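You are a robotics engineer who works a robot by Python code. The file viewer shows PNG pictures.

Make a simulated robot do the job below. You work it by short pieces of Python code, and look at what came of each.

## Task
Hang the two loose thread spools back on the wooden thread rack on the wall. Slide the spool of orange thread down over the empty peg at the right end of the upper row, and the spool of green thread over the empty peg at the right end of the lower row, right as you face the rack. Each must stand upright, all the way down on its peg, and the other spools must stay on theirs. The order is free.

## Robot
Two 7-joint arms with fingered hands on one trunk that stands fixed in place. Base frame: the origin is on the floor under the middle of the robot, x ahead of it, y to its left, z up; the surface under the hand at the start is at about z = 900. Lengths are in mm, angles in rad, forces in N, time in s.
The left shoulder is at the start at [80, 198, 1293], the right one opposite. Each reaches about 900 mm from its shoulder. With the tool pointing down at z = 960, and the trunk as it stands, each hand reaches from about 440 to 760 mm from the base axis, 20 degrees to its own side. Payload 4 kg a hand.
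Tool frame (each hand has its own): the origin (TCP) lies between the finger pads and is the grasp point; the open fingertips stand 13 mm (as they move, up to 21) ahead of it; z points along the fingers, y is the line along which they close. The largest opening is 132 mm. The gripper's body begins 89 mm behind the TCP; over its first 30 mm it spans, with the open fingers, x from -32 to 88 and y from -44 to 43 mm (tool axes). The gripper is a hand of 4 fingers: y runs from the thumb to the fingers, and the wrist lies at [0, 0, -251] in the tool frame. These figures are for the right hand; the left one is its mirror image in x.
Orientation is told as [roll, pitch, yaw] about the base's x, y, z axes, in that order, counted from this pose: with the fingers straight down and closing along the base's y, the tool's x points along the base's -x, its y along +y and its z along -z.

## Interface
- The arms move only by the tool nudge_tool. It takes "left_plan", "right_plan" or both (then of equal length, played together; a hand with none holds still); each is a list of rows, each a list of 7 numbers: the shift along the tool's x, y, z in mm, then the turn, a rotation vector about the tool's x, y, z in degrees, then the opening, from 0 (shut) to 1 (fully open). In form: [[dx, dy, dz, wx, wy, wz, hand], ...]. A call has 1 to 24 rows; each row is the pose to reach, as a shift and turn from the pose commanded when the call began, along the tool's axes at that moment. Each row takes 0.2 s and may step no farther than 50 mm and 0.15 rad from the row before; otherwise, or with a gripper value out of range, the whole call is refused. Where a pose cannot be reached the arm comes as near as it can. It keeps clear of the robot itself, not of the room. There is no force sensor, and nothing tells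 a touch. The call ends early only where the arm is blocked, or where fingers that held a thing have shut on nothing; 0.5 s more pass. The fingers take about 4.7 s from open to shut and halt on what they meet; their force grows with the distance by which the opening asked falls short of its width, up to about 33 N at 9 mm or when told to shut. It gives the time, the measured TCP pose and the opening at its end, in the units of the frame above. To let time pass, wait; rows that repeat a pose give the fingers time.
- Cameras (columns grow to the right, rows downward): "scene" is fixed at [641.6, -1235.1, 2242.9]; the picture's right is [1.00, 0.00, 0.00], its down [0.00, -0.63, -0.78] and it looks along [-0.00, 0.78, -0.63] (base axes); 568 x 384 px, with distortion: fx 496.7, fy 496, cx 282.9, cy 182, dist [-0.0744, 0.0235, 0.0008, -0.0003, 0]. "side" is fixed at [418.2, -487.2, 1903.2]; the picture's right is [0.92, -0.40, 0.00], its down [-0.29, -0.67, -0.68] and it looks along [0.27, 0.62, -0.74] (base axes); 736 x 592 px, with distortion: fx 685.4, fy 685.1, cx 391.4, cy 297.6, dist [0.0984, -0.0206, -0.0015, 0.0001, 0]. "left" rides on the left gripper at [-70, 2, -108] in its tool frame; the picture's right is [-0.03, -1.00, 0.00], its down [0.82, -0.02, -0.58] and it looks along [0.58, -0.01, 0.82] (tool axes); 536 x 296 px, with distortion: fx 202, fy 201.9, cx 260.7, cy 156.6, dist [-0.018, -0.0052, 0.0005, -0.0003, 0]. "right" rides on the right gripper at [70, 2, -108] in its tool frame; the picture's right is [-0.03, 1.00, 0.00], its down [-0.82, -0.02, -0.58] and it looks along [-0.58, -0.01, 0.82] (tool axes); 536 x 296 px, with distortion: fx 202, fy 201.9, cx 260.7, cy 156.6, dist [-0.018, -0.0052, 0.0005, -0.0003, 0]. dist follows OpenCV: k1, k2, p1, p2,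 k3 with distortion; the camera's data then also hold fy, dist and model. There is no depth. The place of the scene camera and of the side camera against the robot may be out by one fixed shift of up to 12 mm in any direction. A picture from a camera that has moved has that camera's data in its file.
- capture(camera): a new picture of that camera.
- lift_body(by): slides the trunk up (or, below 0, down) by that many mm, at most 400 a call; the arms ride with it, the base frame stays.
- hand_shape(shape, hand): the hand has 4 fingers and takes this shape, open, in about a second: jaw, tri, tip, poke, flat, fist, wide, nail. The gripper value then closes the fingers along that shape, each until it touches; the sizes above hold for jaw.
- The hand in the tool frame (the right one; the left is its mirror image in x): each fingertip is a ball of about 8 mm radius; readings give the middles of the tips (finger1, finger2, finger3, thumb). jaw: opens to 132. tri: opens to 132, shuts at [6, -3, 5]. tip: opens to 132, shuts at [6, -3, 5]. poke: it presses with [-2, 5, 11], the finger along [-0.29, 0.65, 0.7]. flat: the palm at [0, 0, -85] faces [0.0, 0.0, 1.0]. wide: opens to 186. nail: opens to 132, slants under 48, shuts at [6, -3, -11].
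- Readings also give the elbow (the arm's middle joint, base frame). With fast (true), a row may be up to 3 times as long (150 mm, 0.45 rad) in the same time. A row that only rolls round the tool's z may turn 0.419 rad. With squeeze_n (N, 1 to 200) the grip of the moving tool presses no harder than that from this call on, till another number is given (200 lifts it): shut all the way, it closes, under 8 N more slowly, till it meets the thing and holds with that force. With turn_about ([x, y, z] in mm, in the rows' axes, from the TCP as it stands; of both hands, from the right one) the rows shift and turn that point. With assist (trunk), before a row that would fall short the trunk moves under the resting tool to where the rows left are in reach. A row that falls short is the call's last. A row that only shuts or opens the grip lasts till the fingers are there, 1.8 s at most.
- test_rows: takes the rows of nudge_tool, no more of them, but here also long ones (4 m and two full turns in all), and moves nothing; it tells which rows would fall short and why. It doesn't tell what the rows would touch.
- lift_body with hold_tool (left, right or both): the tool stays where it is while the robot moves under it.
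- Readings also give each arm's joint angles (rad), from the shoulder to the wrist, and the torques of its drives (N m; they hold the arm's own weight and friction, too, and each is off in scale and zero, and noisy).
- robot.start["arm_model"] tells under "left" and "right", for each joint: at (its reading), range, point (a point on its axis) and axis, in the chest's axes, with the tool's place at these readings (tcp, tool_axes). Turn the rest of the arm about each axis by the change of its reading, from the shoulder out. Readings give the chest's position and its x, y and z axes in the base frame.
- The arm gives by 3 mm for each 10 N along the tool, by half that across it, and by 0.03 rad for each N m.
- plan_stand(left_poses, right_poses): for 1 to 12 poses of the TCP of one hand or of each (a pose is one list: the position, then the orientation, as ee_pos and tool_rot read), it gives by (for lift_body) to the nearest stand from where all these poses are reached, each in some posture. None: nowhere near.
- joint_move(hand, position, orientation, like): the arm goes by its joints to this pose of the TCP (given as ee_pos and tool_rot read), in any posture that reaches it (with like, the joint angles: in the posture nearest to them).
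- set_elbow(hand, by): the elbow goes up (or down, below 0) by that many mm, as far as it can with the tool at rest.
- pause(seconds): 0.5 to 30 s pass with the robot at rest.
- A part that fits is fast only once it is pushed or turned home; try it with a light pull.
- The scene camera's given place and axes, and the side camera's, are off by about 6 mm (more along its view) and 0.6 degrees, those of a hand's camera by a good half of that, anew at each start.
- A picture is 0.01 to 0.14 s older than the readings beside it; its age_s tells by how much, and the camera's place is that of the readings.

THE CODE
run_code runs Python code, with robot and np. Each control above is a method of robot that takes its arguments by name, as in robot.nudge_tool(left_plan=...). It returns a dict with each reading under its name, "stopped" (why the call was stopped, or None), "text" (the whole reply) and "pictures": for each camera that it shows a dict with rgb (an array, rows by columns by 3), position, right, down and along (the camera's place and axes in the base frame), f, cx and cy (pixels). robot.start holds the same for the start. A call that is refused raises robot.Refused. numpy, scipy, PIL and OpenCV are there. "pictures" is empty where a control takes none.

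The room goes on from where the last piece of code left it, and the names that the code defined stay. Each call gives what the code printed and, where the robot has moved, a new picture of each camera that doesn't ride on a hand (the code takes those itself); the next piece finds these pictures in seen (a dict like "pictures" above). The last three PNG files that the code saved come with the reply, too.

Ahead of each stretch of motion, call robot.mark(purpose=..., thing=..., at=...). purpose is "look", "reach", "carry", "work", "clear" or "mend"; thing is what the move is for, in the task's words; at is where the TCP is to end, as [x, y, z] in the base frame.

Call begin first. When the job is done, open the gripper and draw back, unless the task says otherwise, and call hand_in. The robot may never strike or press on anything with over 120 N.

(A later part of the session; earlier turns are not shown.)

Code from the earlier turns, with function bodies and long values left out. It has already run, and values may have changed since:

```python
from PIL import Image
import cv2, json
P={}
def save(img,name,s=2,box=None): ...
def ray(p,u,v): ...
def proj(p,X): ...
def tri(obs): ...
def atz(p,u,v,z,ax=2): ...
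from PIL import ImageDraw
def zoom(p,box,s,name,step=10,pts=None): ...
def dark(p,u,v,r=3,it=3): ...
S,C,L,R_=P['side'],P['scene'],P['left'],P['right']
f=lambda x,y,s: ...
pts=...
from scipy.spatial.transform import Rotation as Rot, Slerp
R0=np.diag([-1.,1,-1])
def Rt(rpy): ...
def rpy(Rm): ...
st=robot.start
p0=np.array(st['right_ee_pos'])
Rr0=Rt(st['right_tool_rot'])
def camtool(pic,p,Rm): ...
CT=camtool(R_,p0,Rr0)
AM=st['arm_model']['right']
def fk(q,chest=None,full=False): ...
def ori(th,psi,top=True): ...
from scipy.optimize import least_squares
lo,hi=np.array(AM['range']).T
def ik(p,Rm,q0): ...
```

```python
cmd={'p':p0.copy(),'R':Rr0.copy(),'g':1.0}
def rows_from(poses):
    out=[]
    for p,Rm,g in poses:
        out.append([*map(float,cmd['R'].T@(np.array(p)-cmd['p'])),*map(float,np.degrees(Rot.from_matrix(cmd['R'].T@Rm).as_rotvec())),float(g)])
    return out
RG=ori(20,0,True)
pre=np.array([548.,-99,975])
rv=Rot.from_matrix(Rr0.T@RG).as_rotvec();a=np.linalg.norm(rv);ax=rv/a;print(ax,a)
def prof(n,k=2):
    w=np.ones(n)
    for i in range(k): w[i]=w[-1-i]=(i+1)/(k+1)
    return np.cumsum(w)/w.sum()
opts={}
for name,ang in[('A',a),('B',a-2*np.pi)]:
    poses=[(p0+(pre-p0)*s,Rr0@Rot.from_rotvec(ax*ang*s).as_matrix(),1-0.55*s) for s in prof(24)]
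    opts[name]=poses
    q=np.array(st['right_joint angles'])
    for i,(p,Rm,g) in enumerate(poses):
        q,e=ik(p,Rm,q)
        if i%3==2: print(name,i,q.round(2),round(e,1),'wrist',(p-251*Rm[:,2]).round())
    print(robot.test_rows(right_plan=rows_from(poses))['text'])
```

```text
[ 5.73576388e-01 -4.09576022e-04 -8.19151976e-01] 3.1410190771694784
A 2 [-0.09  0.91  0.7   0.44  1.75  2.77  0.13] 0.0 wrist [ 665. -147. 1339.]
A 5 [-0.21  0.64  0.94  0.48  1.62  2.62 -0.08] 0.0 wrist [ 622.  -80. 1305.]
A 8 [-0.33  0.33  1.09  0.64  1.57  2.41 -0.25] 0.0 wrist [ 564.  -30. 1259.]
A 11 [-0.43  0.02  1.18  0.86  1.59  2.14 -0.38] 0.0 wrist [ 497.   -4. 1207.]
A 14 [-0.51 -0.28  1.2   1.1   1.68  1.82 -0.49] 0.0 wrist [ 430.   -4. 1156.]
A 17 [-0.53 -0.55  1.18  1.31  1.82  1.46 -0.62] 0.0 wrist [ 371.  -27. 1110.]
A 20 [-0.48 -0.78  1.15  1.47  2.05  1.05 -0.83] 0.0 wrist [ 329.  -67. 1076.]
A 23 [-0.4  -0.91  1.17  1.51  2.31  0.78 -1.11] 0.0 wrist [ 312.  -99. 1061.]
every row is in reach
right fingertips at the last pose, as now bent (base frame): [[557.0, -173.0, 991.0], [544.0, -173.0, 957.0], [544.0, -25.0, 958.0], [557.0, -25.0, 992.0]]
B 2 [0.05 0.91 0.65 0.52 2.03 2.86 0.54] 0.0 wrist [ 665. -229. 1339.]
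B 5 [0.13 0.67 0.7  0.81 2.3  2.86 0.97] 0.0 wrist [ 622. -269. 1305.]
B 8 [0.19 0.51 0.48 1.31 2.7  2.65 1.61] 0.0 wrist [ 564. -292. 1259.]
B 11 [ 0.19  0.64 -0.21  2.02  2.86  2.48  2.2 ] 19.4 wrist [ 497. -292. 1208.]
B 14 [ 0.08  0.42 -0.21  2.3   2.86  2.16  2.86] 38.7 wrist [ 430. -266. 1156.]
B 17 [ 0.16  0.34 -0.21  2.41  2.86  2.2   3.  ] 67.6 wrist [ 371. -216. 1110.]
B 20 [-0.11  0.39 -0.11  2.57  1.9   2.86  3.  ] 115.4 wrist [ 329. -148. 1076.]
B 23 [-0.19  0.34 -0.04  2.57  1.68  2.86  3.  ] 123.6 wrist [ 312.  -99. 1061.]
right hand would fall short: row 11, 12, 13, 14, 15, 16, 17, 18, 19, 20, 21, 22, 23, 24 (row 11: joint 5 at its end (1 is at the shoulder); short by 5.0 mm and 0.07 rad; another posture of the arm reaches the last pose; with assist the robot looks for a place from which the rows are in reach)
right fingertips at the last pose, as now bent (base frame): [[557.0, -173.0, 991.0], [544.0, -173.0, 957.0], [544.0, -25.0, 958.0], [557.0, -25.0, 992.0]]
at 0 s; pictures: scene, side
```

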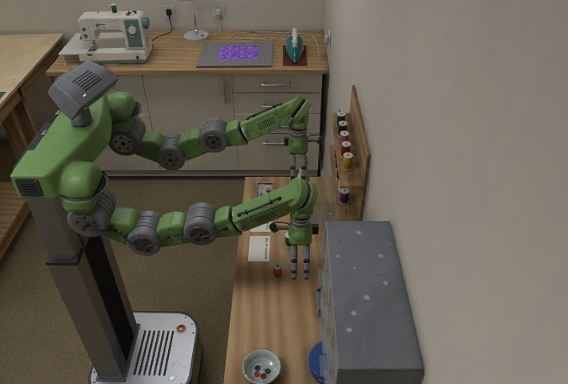

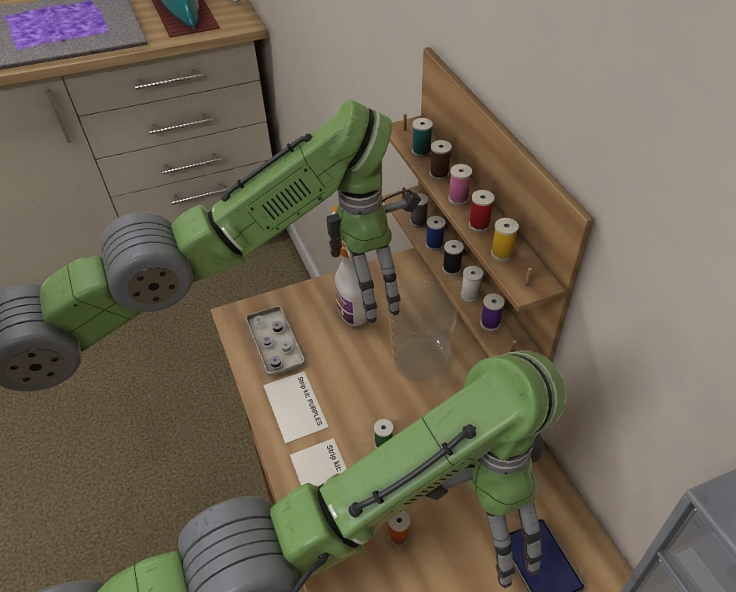

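```python
LOG=[dict(name='start',pics=P,p=p0,R=Rr0,r=st)]
def go(poses,**kw):
    r=robot.nudge_tool(right_plan=rows_from(poses),**kw)
    cmd['p'],cmd['R'],cmd['g']=np.array(poses[-1][0],float),poses[-1][1],poses[-1][2]
    print('stopped',r['stopped'])
    for k in['time_s','right_ee_pos','right_tool_rot','right_finger_gap','right_fingertips','right_joint angles','right_joint torques','right_elbow','left_ee_pos','chest position']:print(k,r[k])
    print('cmd',cmd['p'].round(1),'rot err deg',np.degrees(Rot.from_matrix(Rt(r['right_tool_rot'])@cmd['R'].T).as_rotvec()).round(2))
    return r
def snap(name,cams=('right','side','scene','left'),n=1):
    pics={}
    for c in cams:
        acc=[]
        for i in range(n):
            r=robot.capture(camera=c);pic=dict(r['pictures'][c]);acc.append(np.asarray(pic['rgb']).astype(float))
        pic['rgb']=np.mean(acc,0);pics[c]=pic
        if c=='right':rr=r
    src=rr if 'right_ee_pos' in rr else last
    e=dict(name=name,pics=pics,p=np.array(src['right_ee_pos']),R=Rt(src['right_tool_rot']),r=src,cmd=cmd['p'].copy());LOG.append(e);return e
robot.mark(purpose='reach',thing='spool of orange thread',at=[606,-99,930])
last=go(opts['A'])
e1=snap('preO')
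save(e1['pics']['right']['rgb'],'r.png',2.5);save(e1['pics']['left']['rgb'],'l.png',2.5);save(e1['pics']['side']['rgb'],'s.png',2)
```

```text
stopped None
time_s 5.8
right_ee_pos [546.3, -98.7, 976.5]
right_tool_rot [-0.002, 1.226, 3.139]
right_finger_gap 59.1
right_fingertips [[18.1, 38.0, 4.8], [-18.1, 37.9, 4.6], [-17.5, -37.9, 5.4], [17.5, -38.3, 5.5]]
right_joint angles [-0.41, -0.925, 1.173, 1.518, 2.286, 0.784, -1.091]
right_joint torques [0.88, 3.09, 8.47, 4.89, -0.64, -0.63, 0.17]
right_elbow [28.5, -223.7, 1037.5]
left_ee_pos [680.4, 198.0, 1144.9]
chest position [3.6, 0.5, 1293.7]
cmd [548. -99. 975.] rot err deg [ 0.04 -0.24 -0.04]
at 6 s; pictures: scene, side, r.png, l.png, s.png
```

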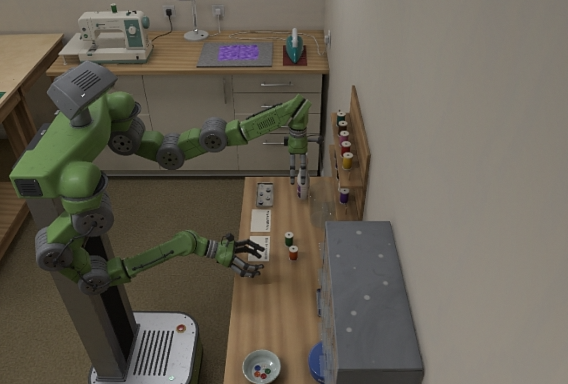

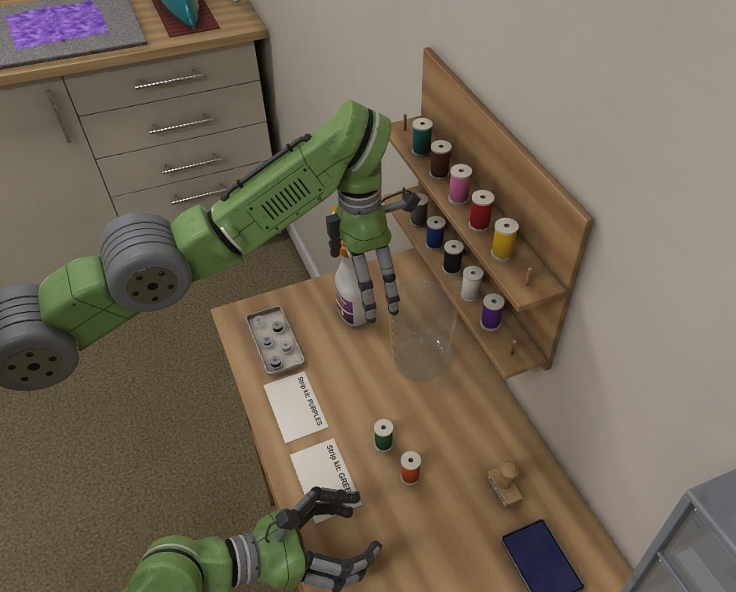

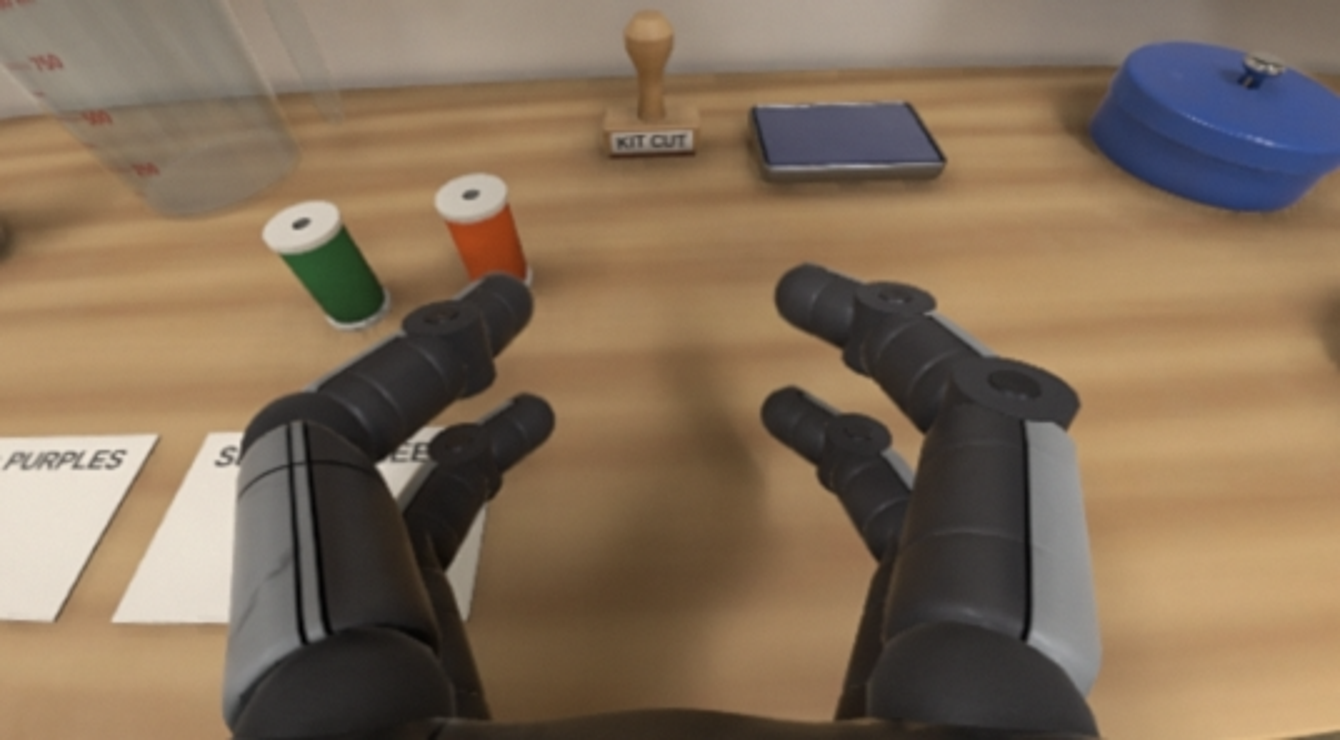

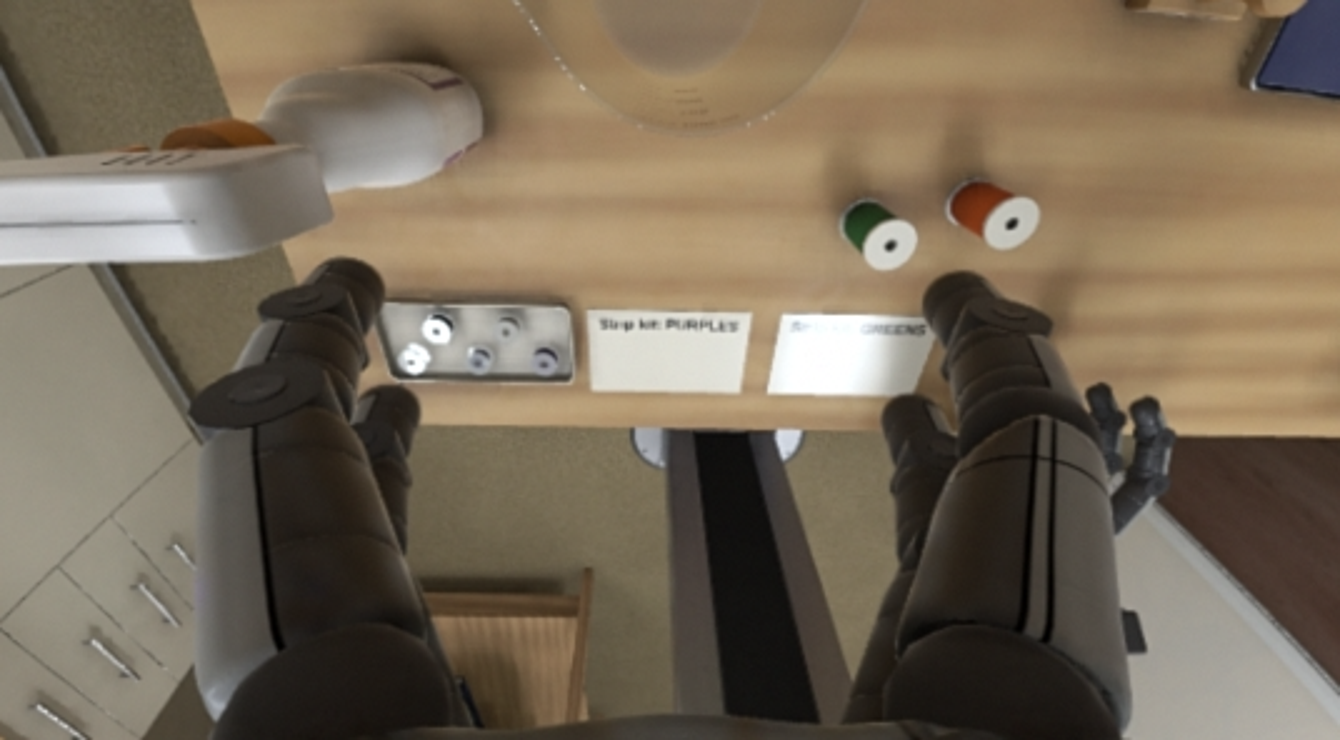

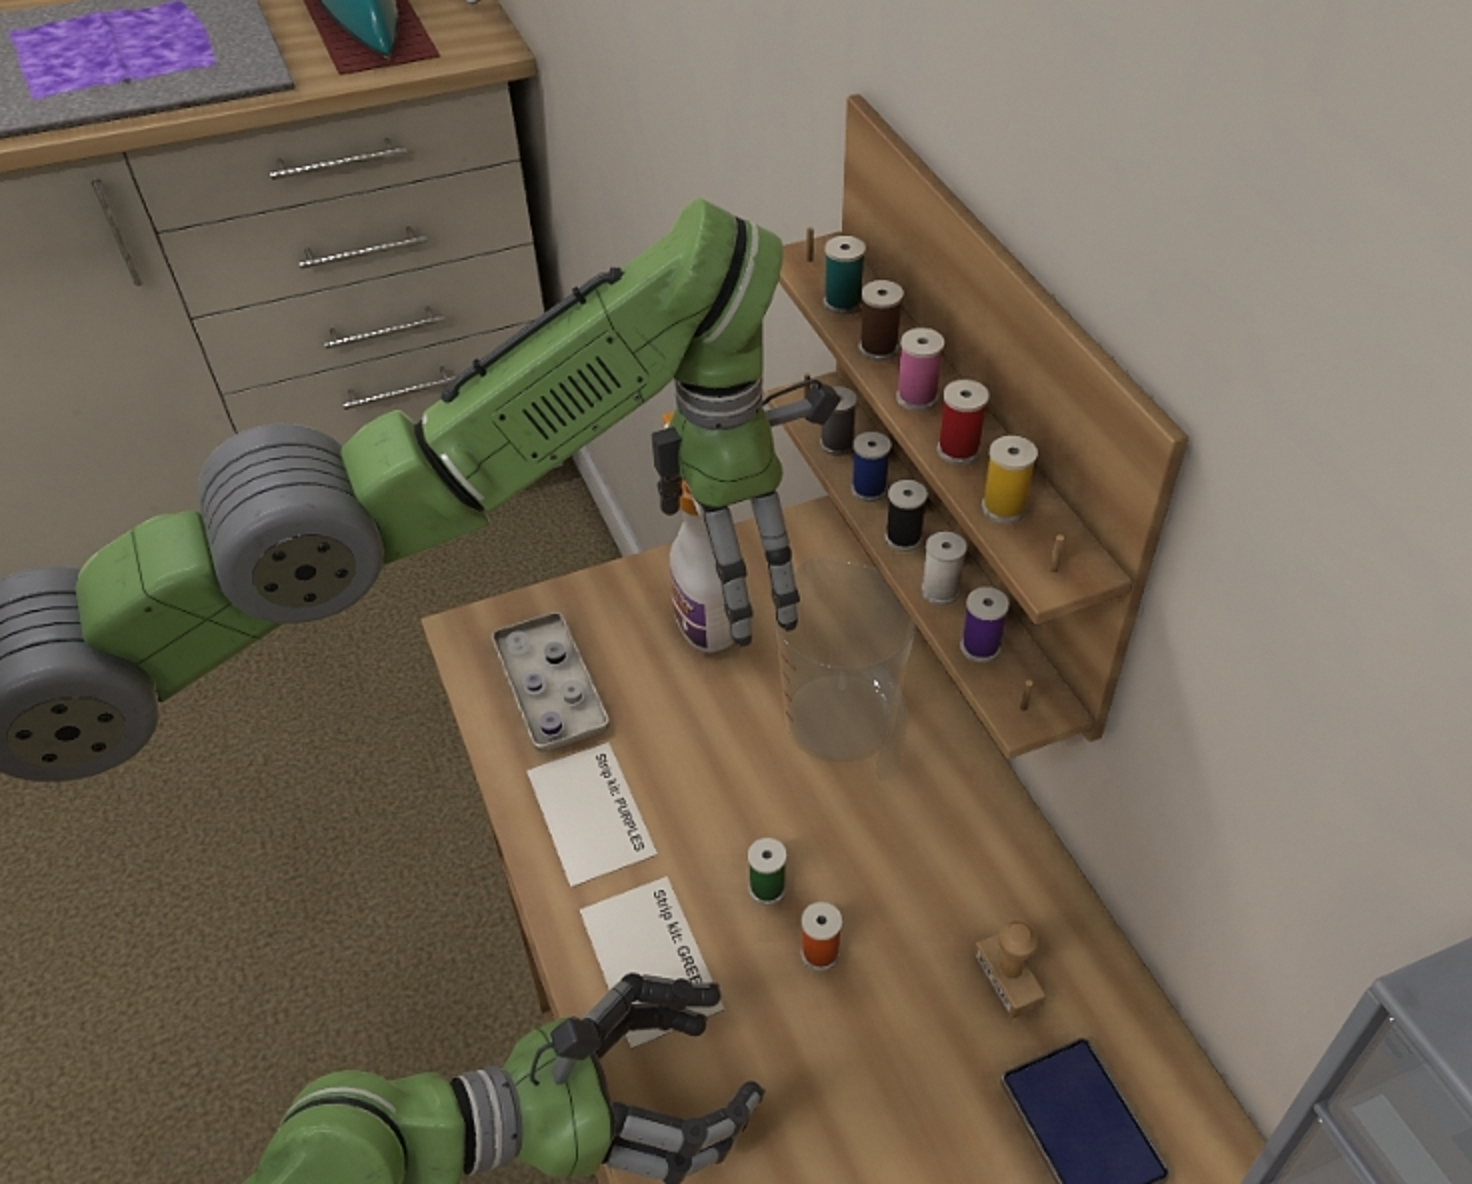

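```python
# clearance of the travelled path to the old spool place
dm=1e9
for p,Rm,g in opts['A']:
    for sx in(18,-18):
        for sy in(1,-1):
            for loc in([sx,sy*(8+66*g),5],[sx,sy*56,-53]):
                X=p+Rm@np.array(loc);dr=max(0,np.hypot(X[0]-610.5,X[1]+99)-16);dz=max(0,X[2]-951);dm=min(dm,np.hypot(dr,dz)-10)
print('min clearance',dm)
Q=e1['pics']
o1={'green':{'side':dark(Q['side'],383,427,4),'left':dark(Q['left'],*f(890,245,2.5),4.5),'right':dark(Q['right'],*f(302,224,2.5),6),'scene':dark(Q['scene'],289,234.5,2.3)},
'orange':{'side':dark(Q['side'],*f(821,920,2),4),'left':dark(Q['left'],*f(1011,223,2.5),4.5),'right':dark(Q['right'],*f(471,195,2.5),5.5),'scene':dark(Q['scene'],293.5,248.5,2.3)}}
for k,o in o1.items():
    print(k,o,tri([(Q[c],*uv) for c,uv in o.items()]),tri([(Q[c],*o[c]) for c in['left','right']]))
print({k:camtool(Q['right'],e1['p'],e1['R'])[k].round(4) for k in['position','right','down','along']})
def sph(pic,c,r,n=24):
    d=np.array(c)-pic['position'];D=np.linalg.norm(d);d/=D
    a=np.cross(d,[0.3,0.2,1]);a/=np.linalg.norm(a);b=np.cross(d,a);t=np.linspace(0,2*np.pi,n,endpoint=False)
    rr=r*D/np.sqrt(D*D-r*r)
    return proj(pic,np.array(c)+rr*(np.outer(np.cos(t),a)+np.outer(np.sin(t),b)))
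tp=[e1['p']+e1['R']@np.array(t) for t in e1['r']['right_fingertips']]
zoom(Q['right'],(90,55,370,195),5,'a.png',pts=np.vstack([sph(Q['right'],t,8) for t in tp]))
zoom(Q['side'],(270,405,430,592),6,'b.png',pts=np.vstack([sph(Q['side'],t,8,12) for t in tp]))
zoom(Q['scene'],(225,195,315,285),10,'c.png',pts=np.vstack([sph(Q['scene'],t,8,8) for t in tp]))
```

```text
min clearance 33.09833500284709
green {'side': (np.float64(382.99), np.float64(426.91)), 'left': (np.float64(355.8), np.float64(97.82)), 'right': (np.float64(119.98), np.float64(89.06)), 'scene': (np.float64(288.48), np.float64(234.17))} (array([652.3,  56.6, 953.9]), [9.9, 2.9, 8.1, 9.7]) (array([650.6,  50.3, 949.2]), [1.1, 1.1])
orange {'side': (np.float64(410.29), np.float64(459.69)), 'left': (np.float64(404.32), np.float64(89.1)), 'right': (np.float64(187.91), np.float64(77.4)), 'scene': (np.float64(292.91), np.float64(248.2))} (array([667.5, -13.6, 953.9]), [9.4, 1.2, 8.5, 9.6]) (array([666.4, -19.9, 949.2]), [1.4, 1.4])
{'position': array([  70.132 ,    2.7862, -108.2755]), 'right': array([-0.026 ,  0.9996, -0.0043]), 'down': array([-0.8155, -0.0236, -0.5783]), 'along': array([-0.5782, -0.0117,  0.8157])}
at 6 s; pictures: a.png, b.png, c.png
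```

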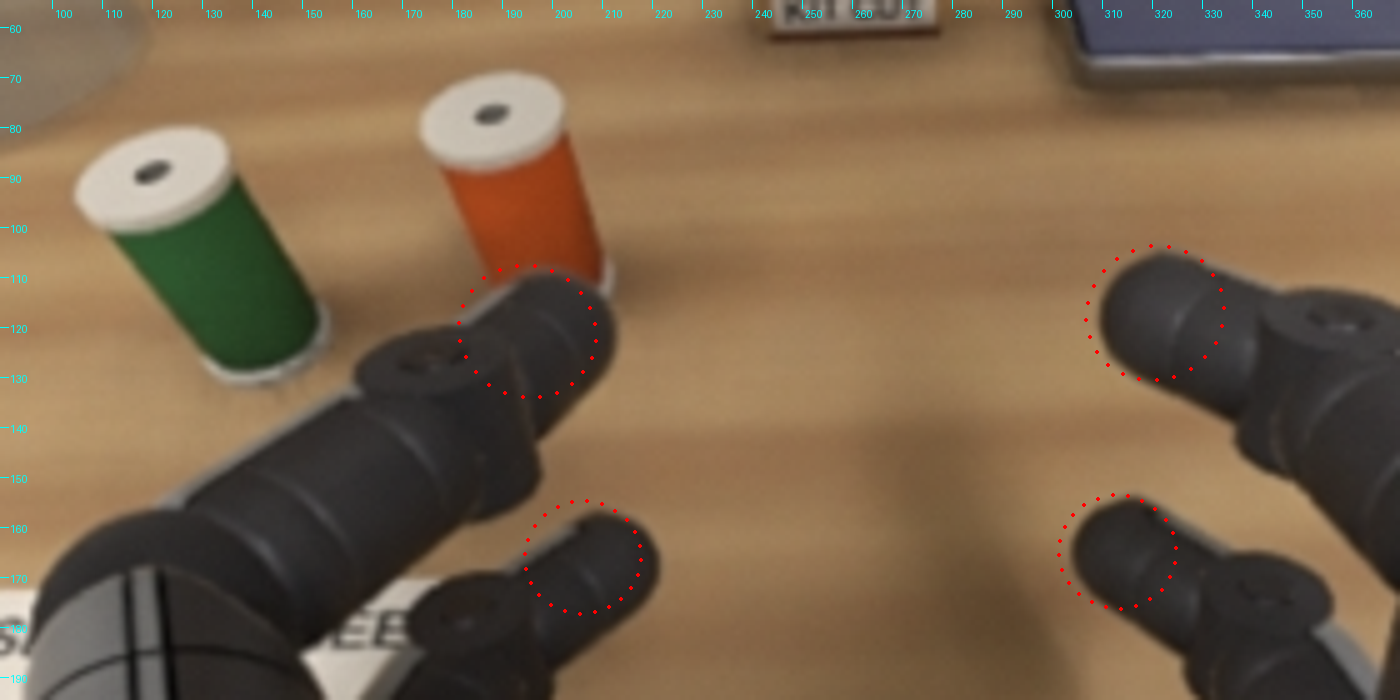

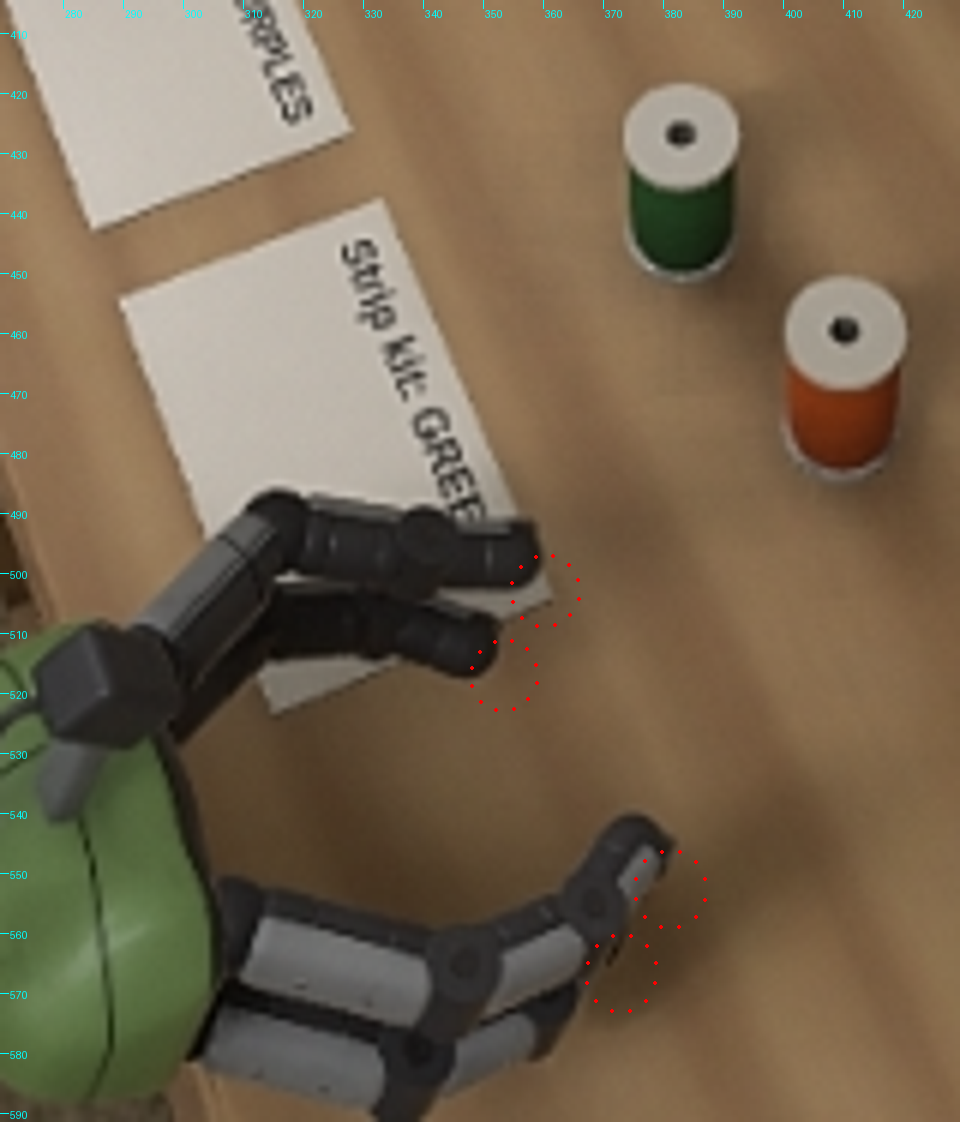

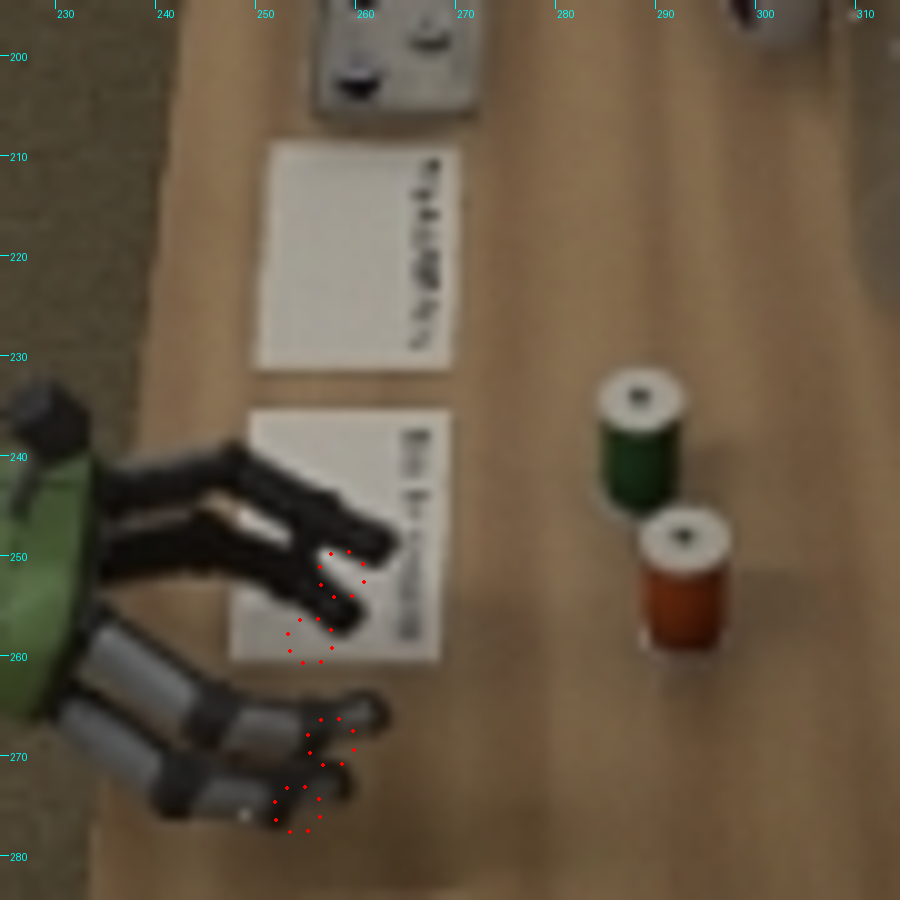

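```python
from scipy.ndimage import map_coordinates, gaussian_filter
def samp(img,uv):
    return np.stack([map_coordinates(img[...,c],[uv[...,1],uv[...,0]],order=3,mode='nearest',prefilter=False) for c in range(3)],-1)
def edge(pic,uv,nrm,w=3,thr=4):
    img=np.asarray(pic['rgb'],float);t=np.arange(-w,w+.01,.1)
    Sx=samp(img,uv[:,None,:]+t[None,:,None]*nrm[:,None,:])
    G=np.linalg.norm(np.gradient(Sx,.1,axis=1),axis=2);i=G.argmax(1)
    ok=(i>0)&(i<len(t)-1)&(G.max(1)>thr)&(uv[:,0]>2)&(uv[:,1]>2)&(uv[:,0]<img.shape[1]-3)&(uv[:,1]<img.shape[0]-3)
    return (uv+t[i][:,None]*nrm)[ok]
def rays(p,uv):
    K=np.array([[p['f'],0,p['cx']],[0,p['fy'],p['cy']],[0,0,1.]])
    n=cv2.undistortPointsIter(np.array(uv,float).reshape(-1,1,2),K,np.array(p['dist'],float),None,None,(3,50,1e-10))[:,0]
    d=np.outer(n[:,0],p['right'])+np.outer(n[:,1],p['down'])+np.array(p['along']);return d/np.linalg.norm(d,axis=1)[:,None]
def ballfit(pic,c,off,a0,a1,w=2.5):
    uv=sph(pic,c,8,72);c0=proj(pic,c);n=uv-c0;ang=np.degrees(np.arctan2(n[:,1],n[:,0]));m=((ang-a0)%360)<=((a1-a0)%360)
    n/=np.linalg.norm(n,axis=1)[:,None];E=edge(pic,uv[m]+off,n[m],w);D=np.linalg.norm(c-pic['position']);d=rays(pic,E)
    def r(x): return np.linalg.norm(np.cross(d,rays(pic,[x])[0]*D),axis=1)-8
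    s=least_squares(r,c0+off,loss='soft_l1',f_scale=.2);return s.x.round(2),round(float(np.std(s.fun)),2),E
def corner(pic,u,v,w=4):
    g=np.asarray(pic['rgb'],np.float32)[...,2].copy()
    return tuple(cv2.cornerSubPix(g,np.array([[[u,v]]],np.float32),(w,w),(-1,-1),(3,50,1e-3))[0,0].astype(float).round(2))
OBS=[] # (snap idx, cam, name or tool point, uv, sigma)
EE=[]
for i,(a0,a1) in enumerate([(110,270),(125,270),(270,55),(270,55)]):
    x,sd,E=ballfit(Q['right'],tp[i],np.array([3.,1.5]),a0,a1);print(i,x,x-proj(Q['right'],tp[i]),sd);EE.append(E)
    OBS.append((1,'right',np.array([[18,38,5],[-18,38,5],[-18,-38,5],[18,-38,5]][i],float),x,.5))
for i,(a0,a1) in [(0,(200,320)),(2,(340,110)),(3,(340,110))]:
    x,sd,E=ballfit(Q['side'],tp[i],np.array([-6.3,-6.]),a0,a1,2);print(i,x,x-proj(Q['side'],tp[i]),sd)
    OBS.append((1,'side',np.array([[18,38,5],[-18,38,5],[-18,-38,5],[18,-38,5]][i],float),x,.4))
for i,uv in [(0,(261,265.8)),(1,(257.5,272.5)),(2,(258.5,255.7)),(3,(261.8,249))]:
    OBS.append((1,'scene',np.array([[18,38,5],[-18,38,5],[-18,-38,5],[18,-38,5]][i],float),np.array(uv),.4))
for k in['green','orange']:
    for c,uv in pts[k].items(): OBS.append((0,c,k+('0' if k=='orange' else ''),np.array(uv),.25))
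    for c,uv in o1[k].items(): OBS.append((1,c,k,np.array(uv),.25))
pts['purple']['scene']=(344.1,189.9)
for k in['yellow','red','pink','brown','teal','purple','pegU','pegUb','pegL']:
    for c,uv in pts[k].items(): OBS.append((0,c,k,np.array(uv),.25 if not k.startswith('peg') else (.7 if c=='scene' else .4)))
cs={'P_fr':{'side':(328,426),'left':f(751,313,2.5),'right':f(159,435,2.5),'scene':(269.6,231.3)},
'P_nr':{'side':(284.7,442.6),'left':f(742,393,2.5),'right':f(54,621,2.5),'scene':(250,231.3)},
'P_fl':{'side':f(608,744,2),'left':f(588,310,2.5),'scene':(270.5,208.7)},
'P_nl':{'side':f(528,769,2),'left':f(591,391,2.5),'scene':(251.7,208.7)},
'G_fl':{'side':(333,437.5),'left':f(782,314,2.5),'right':f(207,433,2.5),'scene':(269.5,235.4)},
'G_nl':{'side':(289.3,454.3),'left':f(767,394,2.5),'right':f(112,622,2.5),'scene':(249.4,235.4)},
'G_nr':{'side':(315,523.3),'left':f(918,395,2.5),'scene':(247.4,260.4)}}
for k,o in cs.items():
    for c,uv in o.items():
        x=corner(Q[c],*uv,3 if c=='scene' else 4);print(k,c,np.round(uv,1),x);OBS.append((1,c,k,np.array(x),.5))
zoom(Q['right'],(230,0,400,85),7,'a.png');zoom(Q['side'],(480,450,600,592),7,'b.png');zoom(R_,(205,100,350,175),8,'c.png')
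```

```text
0 [323.16 118.22] [2.86303768 0.9050919 ] 0.14
1 [315.68 165.4 ] [2.7970179  0.53469875] 0.18
2 [209.98 168.11] [3.80383117 2.13425801] 0.12
3 [199.42 122.23] [4.17385477 1.27438577] 0.18
0 [374.92 546.68] [-6.32858963 -6.04049128] 0.14
2 [347.06 511.73] [-6.44906313 -5.33769133] 0.33
3 [354.13 497.12] [-6.26355118 -5.87723216] 0.15
P_fr side [328 426] (np.float64(328.13), np.float64(426.05))
P_fr left [299.9 124.7] (np.float64(300.27), np.float64(124.7))
P_fr right [ 63.1 173.5] (np.float64(62.75), np.float64(173.6))
P_fr scene [269.6 231.3] (np.float64(269.4), np.float64(231.31))
P_nr side [284.7 442.6] (np.float64(285.1), np.float64(442.73))
P_nr left [296.3 156.7] (np.float64(295.42), np.float64(156.61))
P_nr right [ 21.1 247.9] (np.float64(20.31), np.float64(248.04))
P_nr scene [250.  231.3] (np.float64(250.19), np.float64(231.28))
P_fl side [303.5 371.5] (np.float64(303.24), np.float64(370.4))
P_fl left [234.7 123.5] (np.float64(234.01), np.float64(123.93))
P_fl scene [270.5 208.7] (np.float64(268.26), np.float64(207.63))
P_nl side [263.5 384. ] (np.float64(262.72), np.float64(385.29))
P_nl left [235.9 155.9] (np.float64(236.2), np.float64(155.7))
P_nl scene [251.7 208.7] (np.float64(252.05), np.float64(208.79))
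G_fl side [333.  437.5] (np.float64(332.86), np.float64(437.52))
G_fl left [312.3 125.1] (np.float64(312.42), np.float64(125.32))
G_fl right [ 82.3 172.7] (np.float64(83.16), np.float64(172.83))
G_fl scene [269.5 235.4] (np.float64(269.29), np.float64(235.59))
G_nl side [289.3 454.3] (np.float64(289.29), np.float64(454.56))
G_nl left [306.3 157.1] (np.float64(306.4), np.float64(156.75))
G_nl right [ 44.3 248.3] (np.float64(43.85), np.float64(248.28))
G_nl scene [249.4 235.4] (np.float64(248.46), np.float64(237.98))
G_nr side [315.  523.3] (np.float64(315.49), np.float64(523.32))
G_nr left [366.7 157.5] (np.float64(364.27), np.float64(156.95))
G_nr scene [247.4 260.4] (np.float64(247.4), np.float64(260.4))
at 6 s; pictures: a.png, b.png, c.png
```

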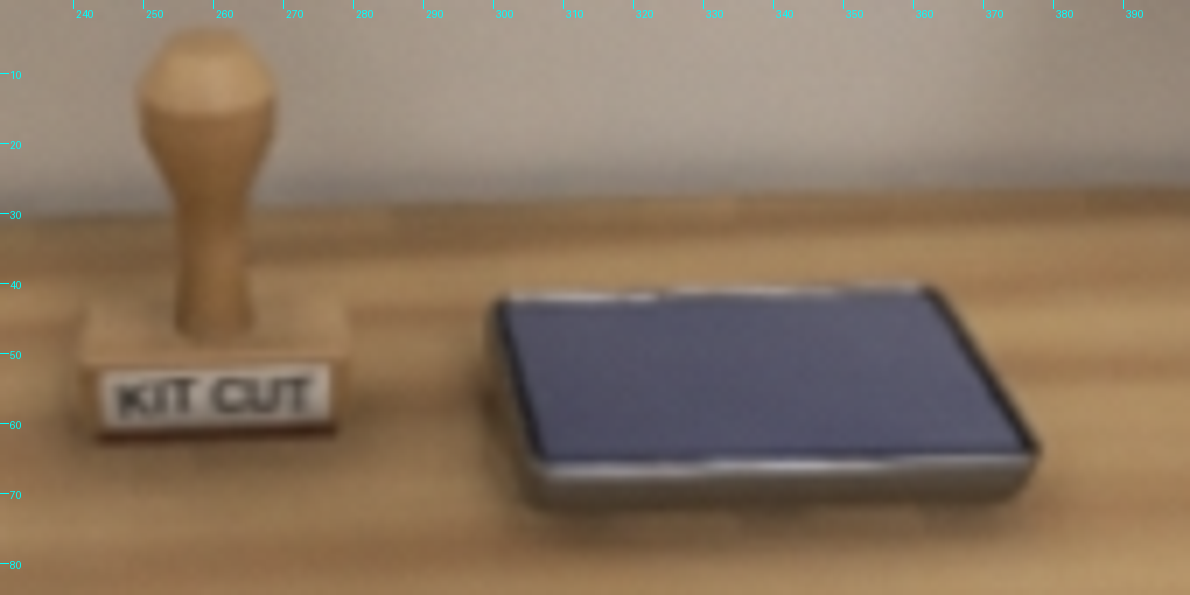

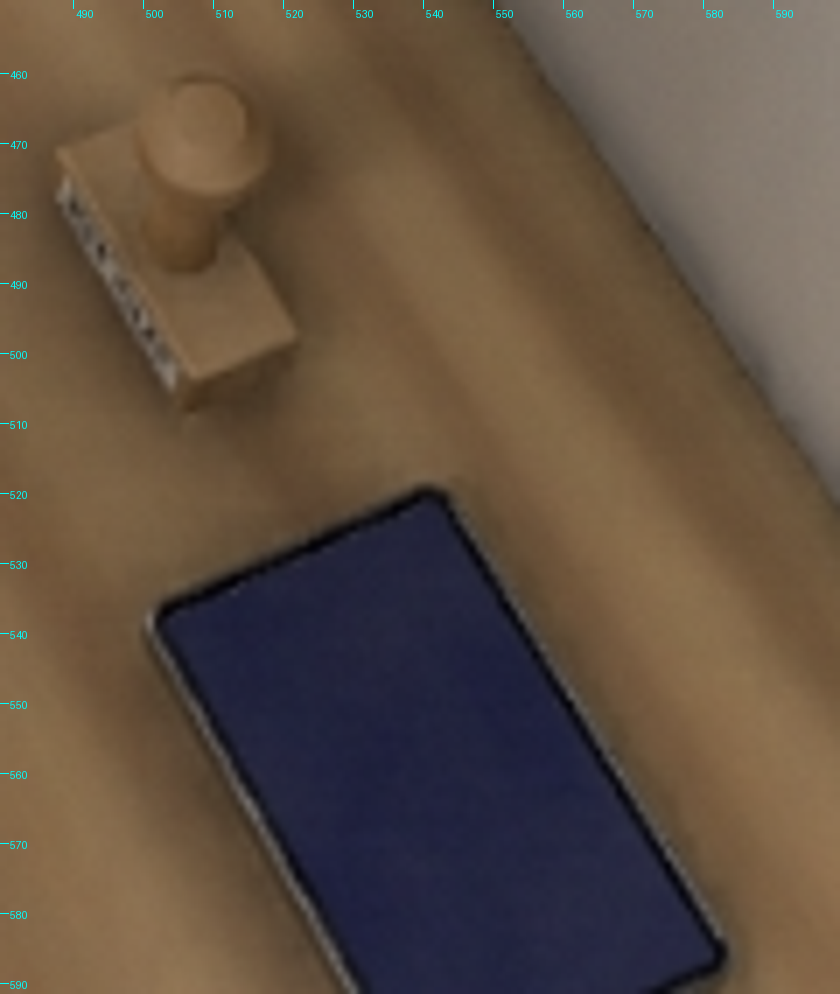

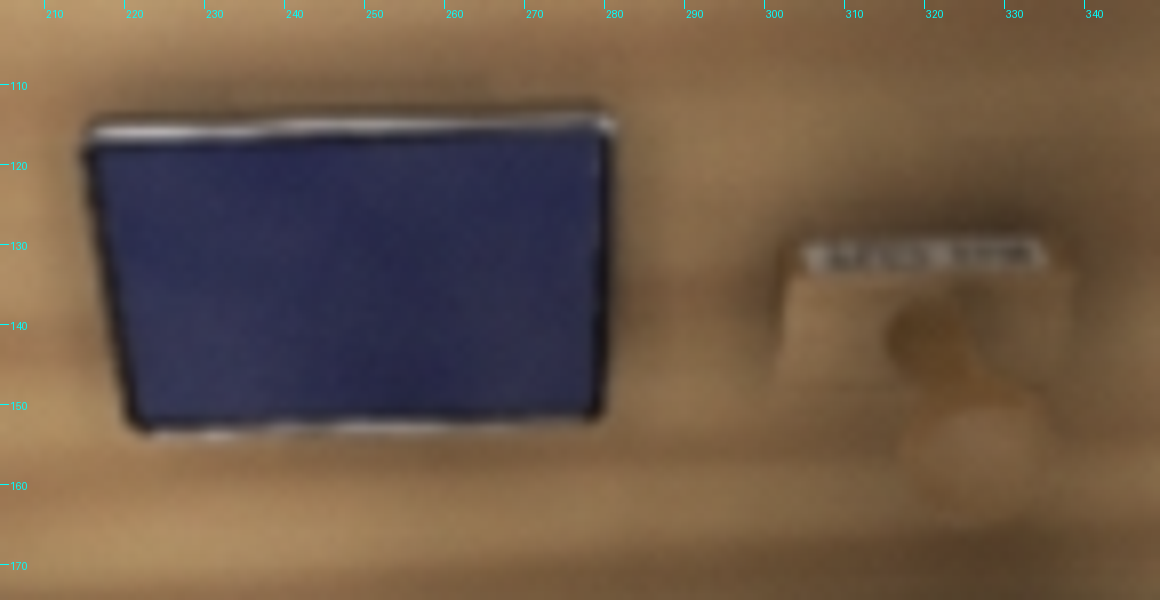

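```python
bad={('P_fl','scene'),('G_nl','scene'),('G_nr','left')}
OBS=[o for o in OBS if not(isinstance(o[2],str) and (o[2],o[1]) in bad)]
for k,a,b,c in[('pad_nl',(306.8,64.8),(502.3,537.3),(279.8,116)),('pad_fl',(300.8,42.9),(541.3,519.8),(279,151.3)),('pad_fr',(362.7,41.3),(582.5,586.3),(221,152.7)),('pad_nr',(377.3,63.9),None,(215.3,118))]:
    OBS.append((1,'right',k,np.array(a),.6));OBS.append((0,'right',k,np.array(c),.6))
    if b:OBS.append((1,'side',k,np.array(b),.6))
tp0=[p0+Rr0@np.array(t) for t in [[18,74,5],[-18,74,5],[-18,-74,5],[18,-74,5]]]
for i,(a0,a1) in enumerate([(170,270),(170,270),(270,10),(270,10)]):
    x,sd,E=ballfit(R_,tp0[i],np.array([2.5,1.5]),a0,a1);print(i,x-proj(R_,tp0[i]),sd)
    OBS.append((0,'right',np.array([[18,74,5],[-18,74,5],[-18,-74,5],[18,-74,5]][i],float),x,.7))
def cR(pic): 
    U,_,V=np.linalg.svd(np.stack([pic['right'],pic['down'],pic['along']],1));return U@V
def setcam(pic,p,Rm):
    q=dict(pic);q['position']=p;q['right'],q['down'],q['along']=Rm.T;return q
def fproj(pic,p,Rm,X):
    c=(np.atleast_2d(X)-p)@Rm;x=c[:,0]/c[:,2];y=c[:,1]/c[:,2];k1,k2,p1,p2,_=pic['dist'];r2=x*x+y*y;d=1+k1*r2+k2*r2*r2
    return np.stack([pic['cx']+pic['f']*(x*d+2*p1*x*y+p2*(r2+2*x*x)),pic['cy']+pic['fy']*(y*d+p1*(r2+2*y*y)+2*p2*x*y)],1)
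rv2=lambda v:cv2.Rodrigues(np.array(v,float))[0]
SOL={}
def BA(extra=None,verbose=True):
    cts=[camtool(e['pics']['right'],e['p'],e['R']) for e in LOG]
    mp=np.mean([c['position'] for c in cts]+[np.array([70,2,-108.])]*2,0);mR=Rot.from_matrix([cR(c) for c in cts]).mean().as_matrix()
    H0=[]
    for e in LOG:
        R2=cR(e['pics']['right'])@mR.T;p2=e['pics']['right']['position']-R2@mp
        H0.append((.6*e['p']+.4*p2,Rot.from_matrix([e['R'],R2]).mean().as_matrix()))
    names=sorted({o[2] for o in OBS if isinstance(o[2],str)})
    X0=[]
    for n in names:
        if n.startswith('T:'): X0.append(TINIT[n])
        else: X0.append(tri([(LOG[o[0]]['pics'][o[1]],*o[3]) for o in OBS if isinstance(o[2],str) and o[2]==n])[0])
    N=len(LOG);lf=sorted({o[0] for o in OBS if o[1]=='left'})
    sg=np.r_[[8,8,8,10,10,10]*2,[2.5,2.5,2.5,5,5,5]*2,[.4,.4,.4,1.5,1.5,1.5]*N,[.5,.5,.5,2,2,2]*len(lf)];n0=len(sg)
    def unpack(x):
        cams={};H=[]
        for j,c in enumerate(['side','scene']): cams[c]=(P[c]['position']+x[6*j:6*j+3],rv2(x[6*j+3:6*j+6]/1e3)@cR(P[c]))
        m=(mp+x[12:15],rv2(x[15:18]/1e3)@mR)
        for i in range(N):
            d=x[24+6*i:30+6*i];p=H0[i][0]+d[:3];Rm=rv2(d[3:]/1e3)@H0[i][1];H.append((p,Rm));cams['right',i]=(p+Rm@m[0],Rm@m[1])
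        for j,i in enumerate(lf):
            d=x[24+6*N+6*j:30+6*N+6*j]+x[18:24];pic=LOG[i]['pics']['left'];cams['left',i]=(pic['position']+d[:3],rv2(d[3:]/1e3)@cR(pic))
        return cams,H,dict(zip(names,x[n0:].reshape(-1,3))),m
    def res(x):
        cams,H,X,m=unpack(x);r=[]
        for i,c,n,uv,s in OBS:
            if isinstance(n,str): W=H[i][0]+H[i][1]@X[n] if n.startswith('T:') else X[n]
            else: W=H[i][0]+H[i][1]@n
            r.append((fproj(P[c],*(cams[c] if c in cams else cams[c,i]),W)[0]-uv)/s)
        r.append(x[:n0]/sg)
        for grp,ax,s in GRP:
            v=np.array([X[g][ax] for g in grp if g in X]);r.append((v-v.mean())/s)
        if extra:r.append(extra(cams,H,X))
        return np.concatenate(r)
    s=least_squares(res,np.r_[np.zeros(n0),np.ravel(X0)],loss='soft_l1',f_scale=2,max_nfev=40)
    cams,H,X,m=unpack(s.x);cov=np.linalg.pinv(s.jac.T@s.jac);sd=np.sqrt(np.diag(cov))
    SOL.update(cams=cams,H=H,X=X,m=m,cov=cov,names=names,n0=n0)
    if verbose:
        print('corr',s.x[:24].reshape(4,6).round(1),'sd mount',sd[12:18].round(1));print('hand corr',s.x[24:24+6*N].reshape(-1,6).round(1))
        for j,n in enumerate(names):print(n,X[n].round(1),sd[n0+3*j:n0+3*j+3].round(1))
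        for j,o in enumerate(OBS):
            e=s.fun[2*j:2*j+2]
            if np.abs(e).max()>2:print('  res',o[:3],(e*o[4]).round(2))
def cam(i,c):
    k=c if c in SOL['cams'] else (c,i)
    if k not in SOL['cams']:
        e=LOG[i];return setcam(e['pics'][c],e['p']+e['R']@SOL['m'][0],e['R']@SOL['m'][1])
    return setcam(LOG[i]['pics'][c],*SOL['cams'][k])
TINIT={}
GRP=[(list(cs),2,.3),(['green','orange','orange0'],2,.3),(['yellow','red','pink','brown','teal'],2,.3),(['pad_nl','pad_fl','pad_fr','pad_nr'],2,.5),(['pegU','pegUb','pegL'],0,.3),(['pegU','pegUb','pegL'],1,.3)]
import time;t=time.time();BA();print(time.time()-t)
```

```text
0 [0.96302754 1.14886273] 0.05
1 [1.00330415 1.58599355] 0.09
2 [3.26696237 2.64059585] 0.09
3 [2.7432741 2.7681744] 0.07
corr [[ 3.6 -3.6 -0.5 -6.7 -0.6 -3.4]
 [ 1.4 -1.  -2.5 -4.5  5.1  5. ]
 [ 2.1 -1.4 -0.6 -1.9 -4.7  5.1]
 [-1.  -0.7  1.4 -2.9  0.9 -0.3]] sd mount [0.3 0.3 0.3 1.7 2.3 1.8]
hand corr [[ 0.   0.1 -0.1 -0.  -0.4  0.1]
 [-0.  -0.1  0.   0.1  0.4 -0.5]]
G_fl [577.3  92.5 902.7] [0.7 1.  1.1]
G_nl [502.   92.4 902.6] [0.6 1.1 1.1]
G_nr [502.3 -33.7 902.7] [0.8 1.  1.1]
P_fl [576.3 242.7 902.7] [1.1 1.5 1.1]
P_fr [577.4 116.  902.6] [0.7 1.1 1.1]
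P_nl [501.6 241.5 902.6] [1.1 1.6 1.1]
P_nr [502.  115.7 902.6] [0.7 1.1 1.1]
brown [ 841.6  270.8 1291. ] [2.3 3.9 2.8]
green [649.1  49.4 952.8] [0.6 0.7 0.7]
orange [664.8 -20.3 952.7] [0.6 0.5 0.7]
orange0 [ 609.7 -100.   952.7] [0.5 0.5 0.8]
pad_fl [ 812.8 -168.1  912.6] [1.3 0.7 1.3]
pad_fr [ 812.8 -271.6  912.7] [1.3 0.8 1.3]
pad_nl [ 745.6 -168.2  912.7] [1.1 0.7 1.3]
pad_nr [ 745.1 -271.9  912.6] [1.3 1.  1.3]
pegL [ 841.6   10.6 1119.5] [1.3 1.2 0.9]
pegU [ 841.5   10.7 1269.9] [1.3 1.3 1.5]
pegUb [ 841.6   10.5 1239.9] [1.3 1.3 1.5]
pink [ 841.8  206.2 1291. ] [2.2 3.5 2.8]
purple [ 840.4   73.7 1144. ] [1.8 2.3 2.8]
red [ 841.7  141.2 1291. ] [2.2 3.2 2.8]
teal [ 841.5  335.4 1291. ] [2.3 4.2 2.8]
yellow [ 841.7   76.3 1291.1] [2.1 2.9 2.8]
11.365765571594238
at 6 s; pictures: none, as the robot has not moved
```

```python
def circ(c,ax,r,n=36):
    ax=np.array(ax,float)/np.linalg.norm(ax);a=np.array([1.,0,0])-ax*ax[0];a/=np.linalg.norm(a);b=np.cross(ax,a);t=np.linspace(0,2*np.pi,n,endpoint=False)
    return np.array(c)+r*(np.outer(np.cos(t),a)+np.outer(np.sin(t),b))
SP=dict(rf=15.5,rt=14.2,rh=3.8,h=50.,tf=2.5)
def spool_pts(pic,top,ax=(0,0,1),n=36):
    ax=np.array(ax,float);top=np.array(top)
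    return proj(pic,np.vstack([circ(top,ax,SP['rf'],n),circ(top,ax,SP['rh'],10),circ(top-ax*SP['h'],ax,SP['rf'],n),circ(top-ax*(SP['h']-SP['tf']),ax,SP['rt'],n)]))
X=SOL['X']
c=cam(1,'right');zoom(c,(95,60,225,140),10,'a.png',pts=np.vstack([spool_pts(c,X[k]) for k in['green','orange']]))
c=cam(1,'side');zoom(c,(360,410,440,495),12,'b.png',pts=np.vstack([spool_pts(c,X[k]) for k in['green','orange']]))
def line(p1,R1=None,g1=None,n=6,k=1,p_from=None,R_from=None):
    pa=cmd['p'] if p_from is None else p_from;Ra=cmd['R'] if R_from is None else R_from
    R1=Ra if R1 is None else R1;g1=cmd['g'] if g1 is None else g1;rv=Rot.from_matrix(Ra.T@R1).as_rotvec()
    return [(pa+(np.array(p1)-pa)*s,Ra@rv2(rv*s),cmd['g']+(g1-cmd['g'])*s) for s in prof(n,k if n>2 else 0)]
def bez(ctrl,R1=None,g1=None,n=10,k=2,rs=1.):
    C_=np.array([cmd['p']]+[np.array(c,float) for c in ctrl]);m=len(C_)-1
    from math import comb
    t=np.linspace(0,1,400);B=sum(comb(m,i)*((1-t)**(m-i)*t**i)[:,None]*C_[i] for i in range(m+1))
    Ls=np.r_[0,np.cumsum(np.linalg.norm(np.diff(B,axis=0),axis=1))];Ls/=Ls[-1]
    R1=cmd['R'] if R1 is None else R1;g1=cmd['g'] if g1 is None else g1;rv=Rot.from_matrix(cmd['R'].T@R1).as_rotvec()
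    return [(np.array([np.interp(s,Ls,B[:,j]) for j in range(3)]),cmd['R']@rv2(rv*min(1,s/rs)),cmd['g']+(g1-cmd['g'])*min(1,s/rs)) for s in prof(n,k)]
RO=ori(20,10)
def gpose(top,Rm,dz=-22.): return np.array(top)+[0,0,dz]-5*Rm[:,2]
gO=gpose(X['orange'],RO);print(gO)
q,e=ik(gO,RO,np.array(last['right_joint angles']));print(q.round(2),e)
print(robot.test_rows(right_plan=rows_from([(gO,RO,.35),(gO+[0,0,60],RO,.35),(np.array([760,10,1300]),RG,.35),(np.array([837,10,1305]),RG,.35),(np.array([837,10,1270]),RG,.35)]))['text'])
CT1=camtool(cam(1,'right'),*SOL['H'][1])
for n,(u,v),x in[('j2',(1014,384),28),('j3',(892,296),27),('j3 thumb',(438,318),27)]:print(n,atz(CT1,*f(u,v,2.5),x,0))
```

```text
[660.12933769 -21.1157035  932.37718474]
[-0.37 -0.38  1.01  1.04  2.6   0.57 -1.29] 0.0013099437504459853
every row is in reach
right fingertips at the last pose, as now bent (base frame): [[845.0, -29.0, 1287.0], [833.0, -29.0, 1253.0], [833.0, 47.0, 1253.0], [845.0, 47.0, 1287.0]]
j2 [ 28.   54.  -47.4]
j3 [ 27.   48.9 -13.9]
j3 thumb [ 27.  -43.2 -18. ]
at 6 s; pictures: scene, side, a.png, b.png
```

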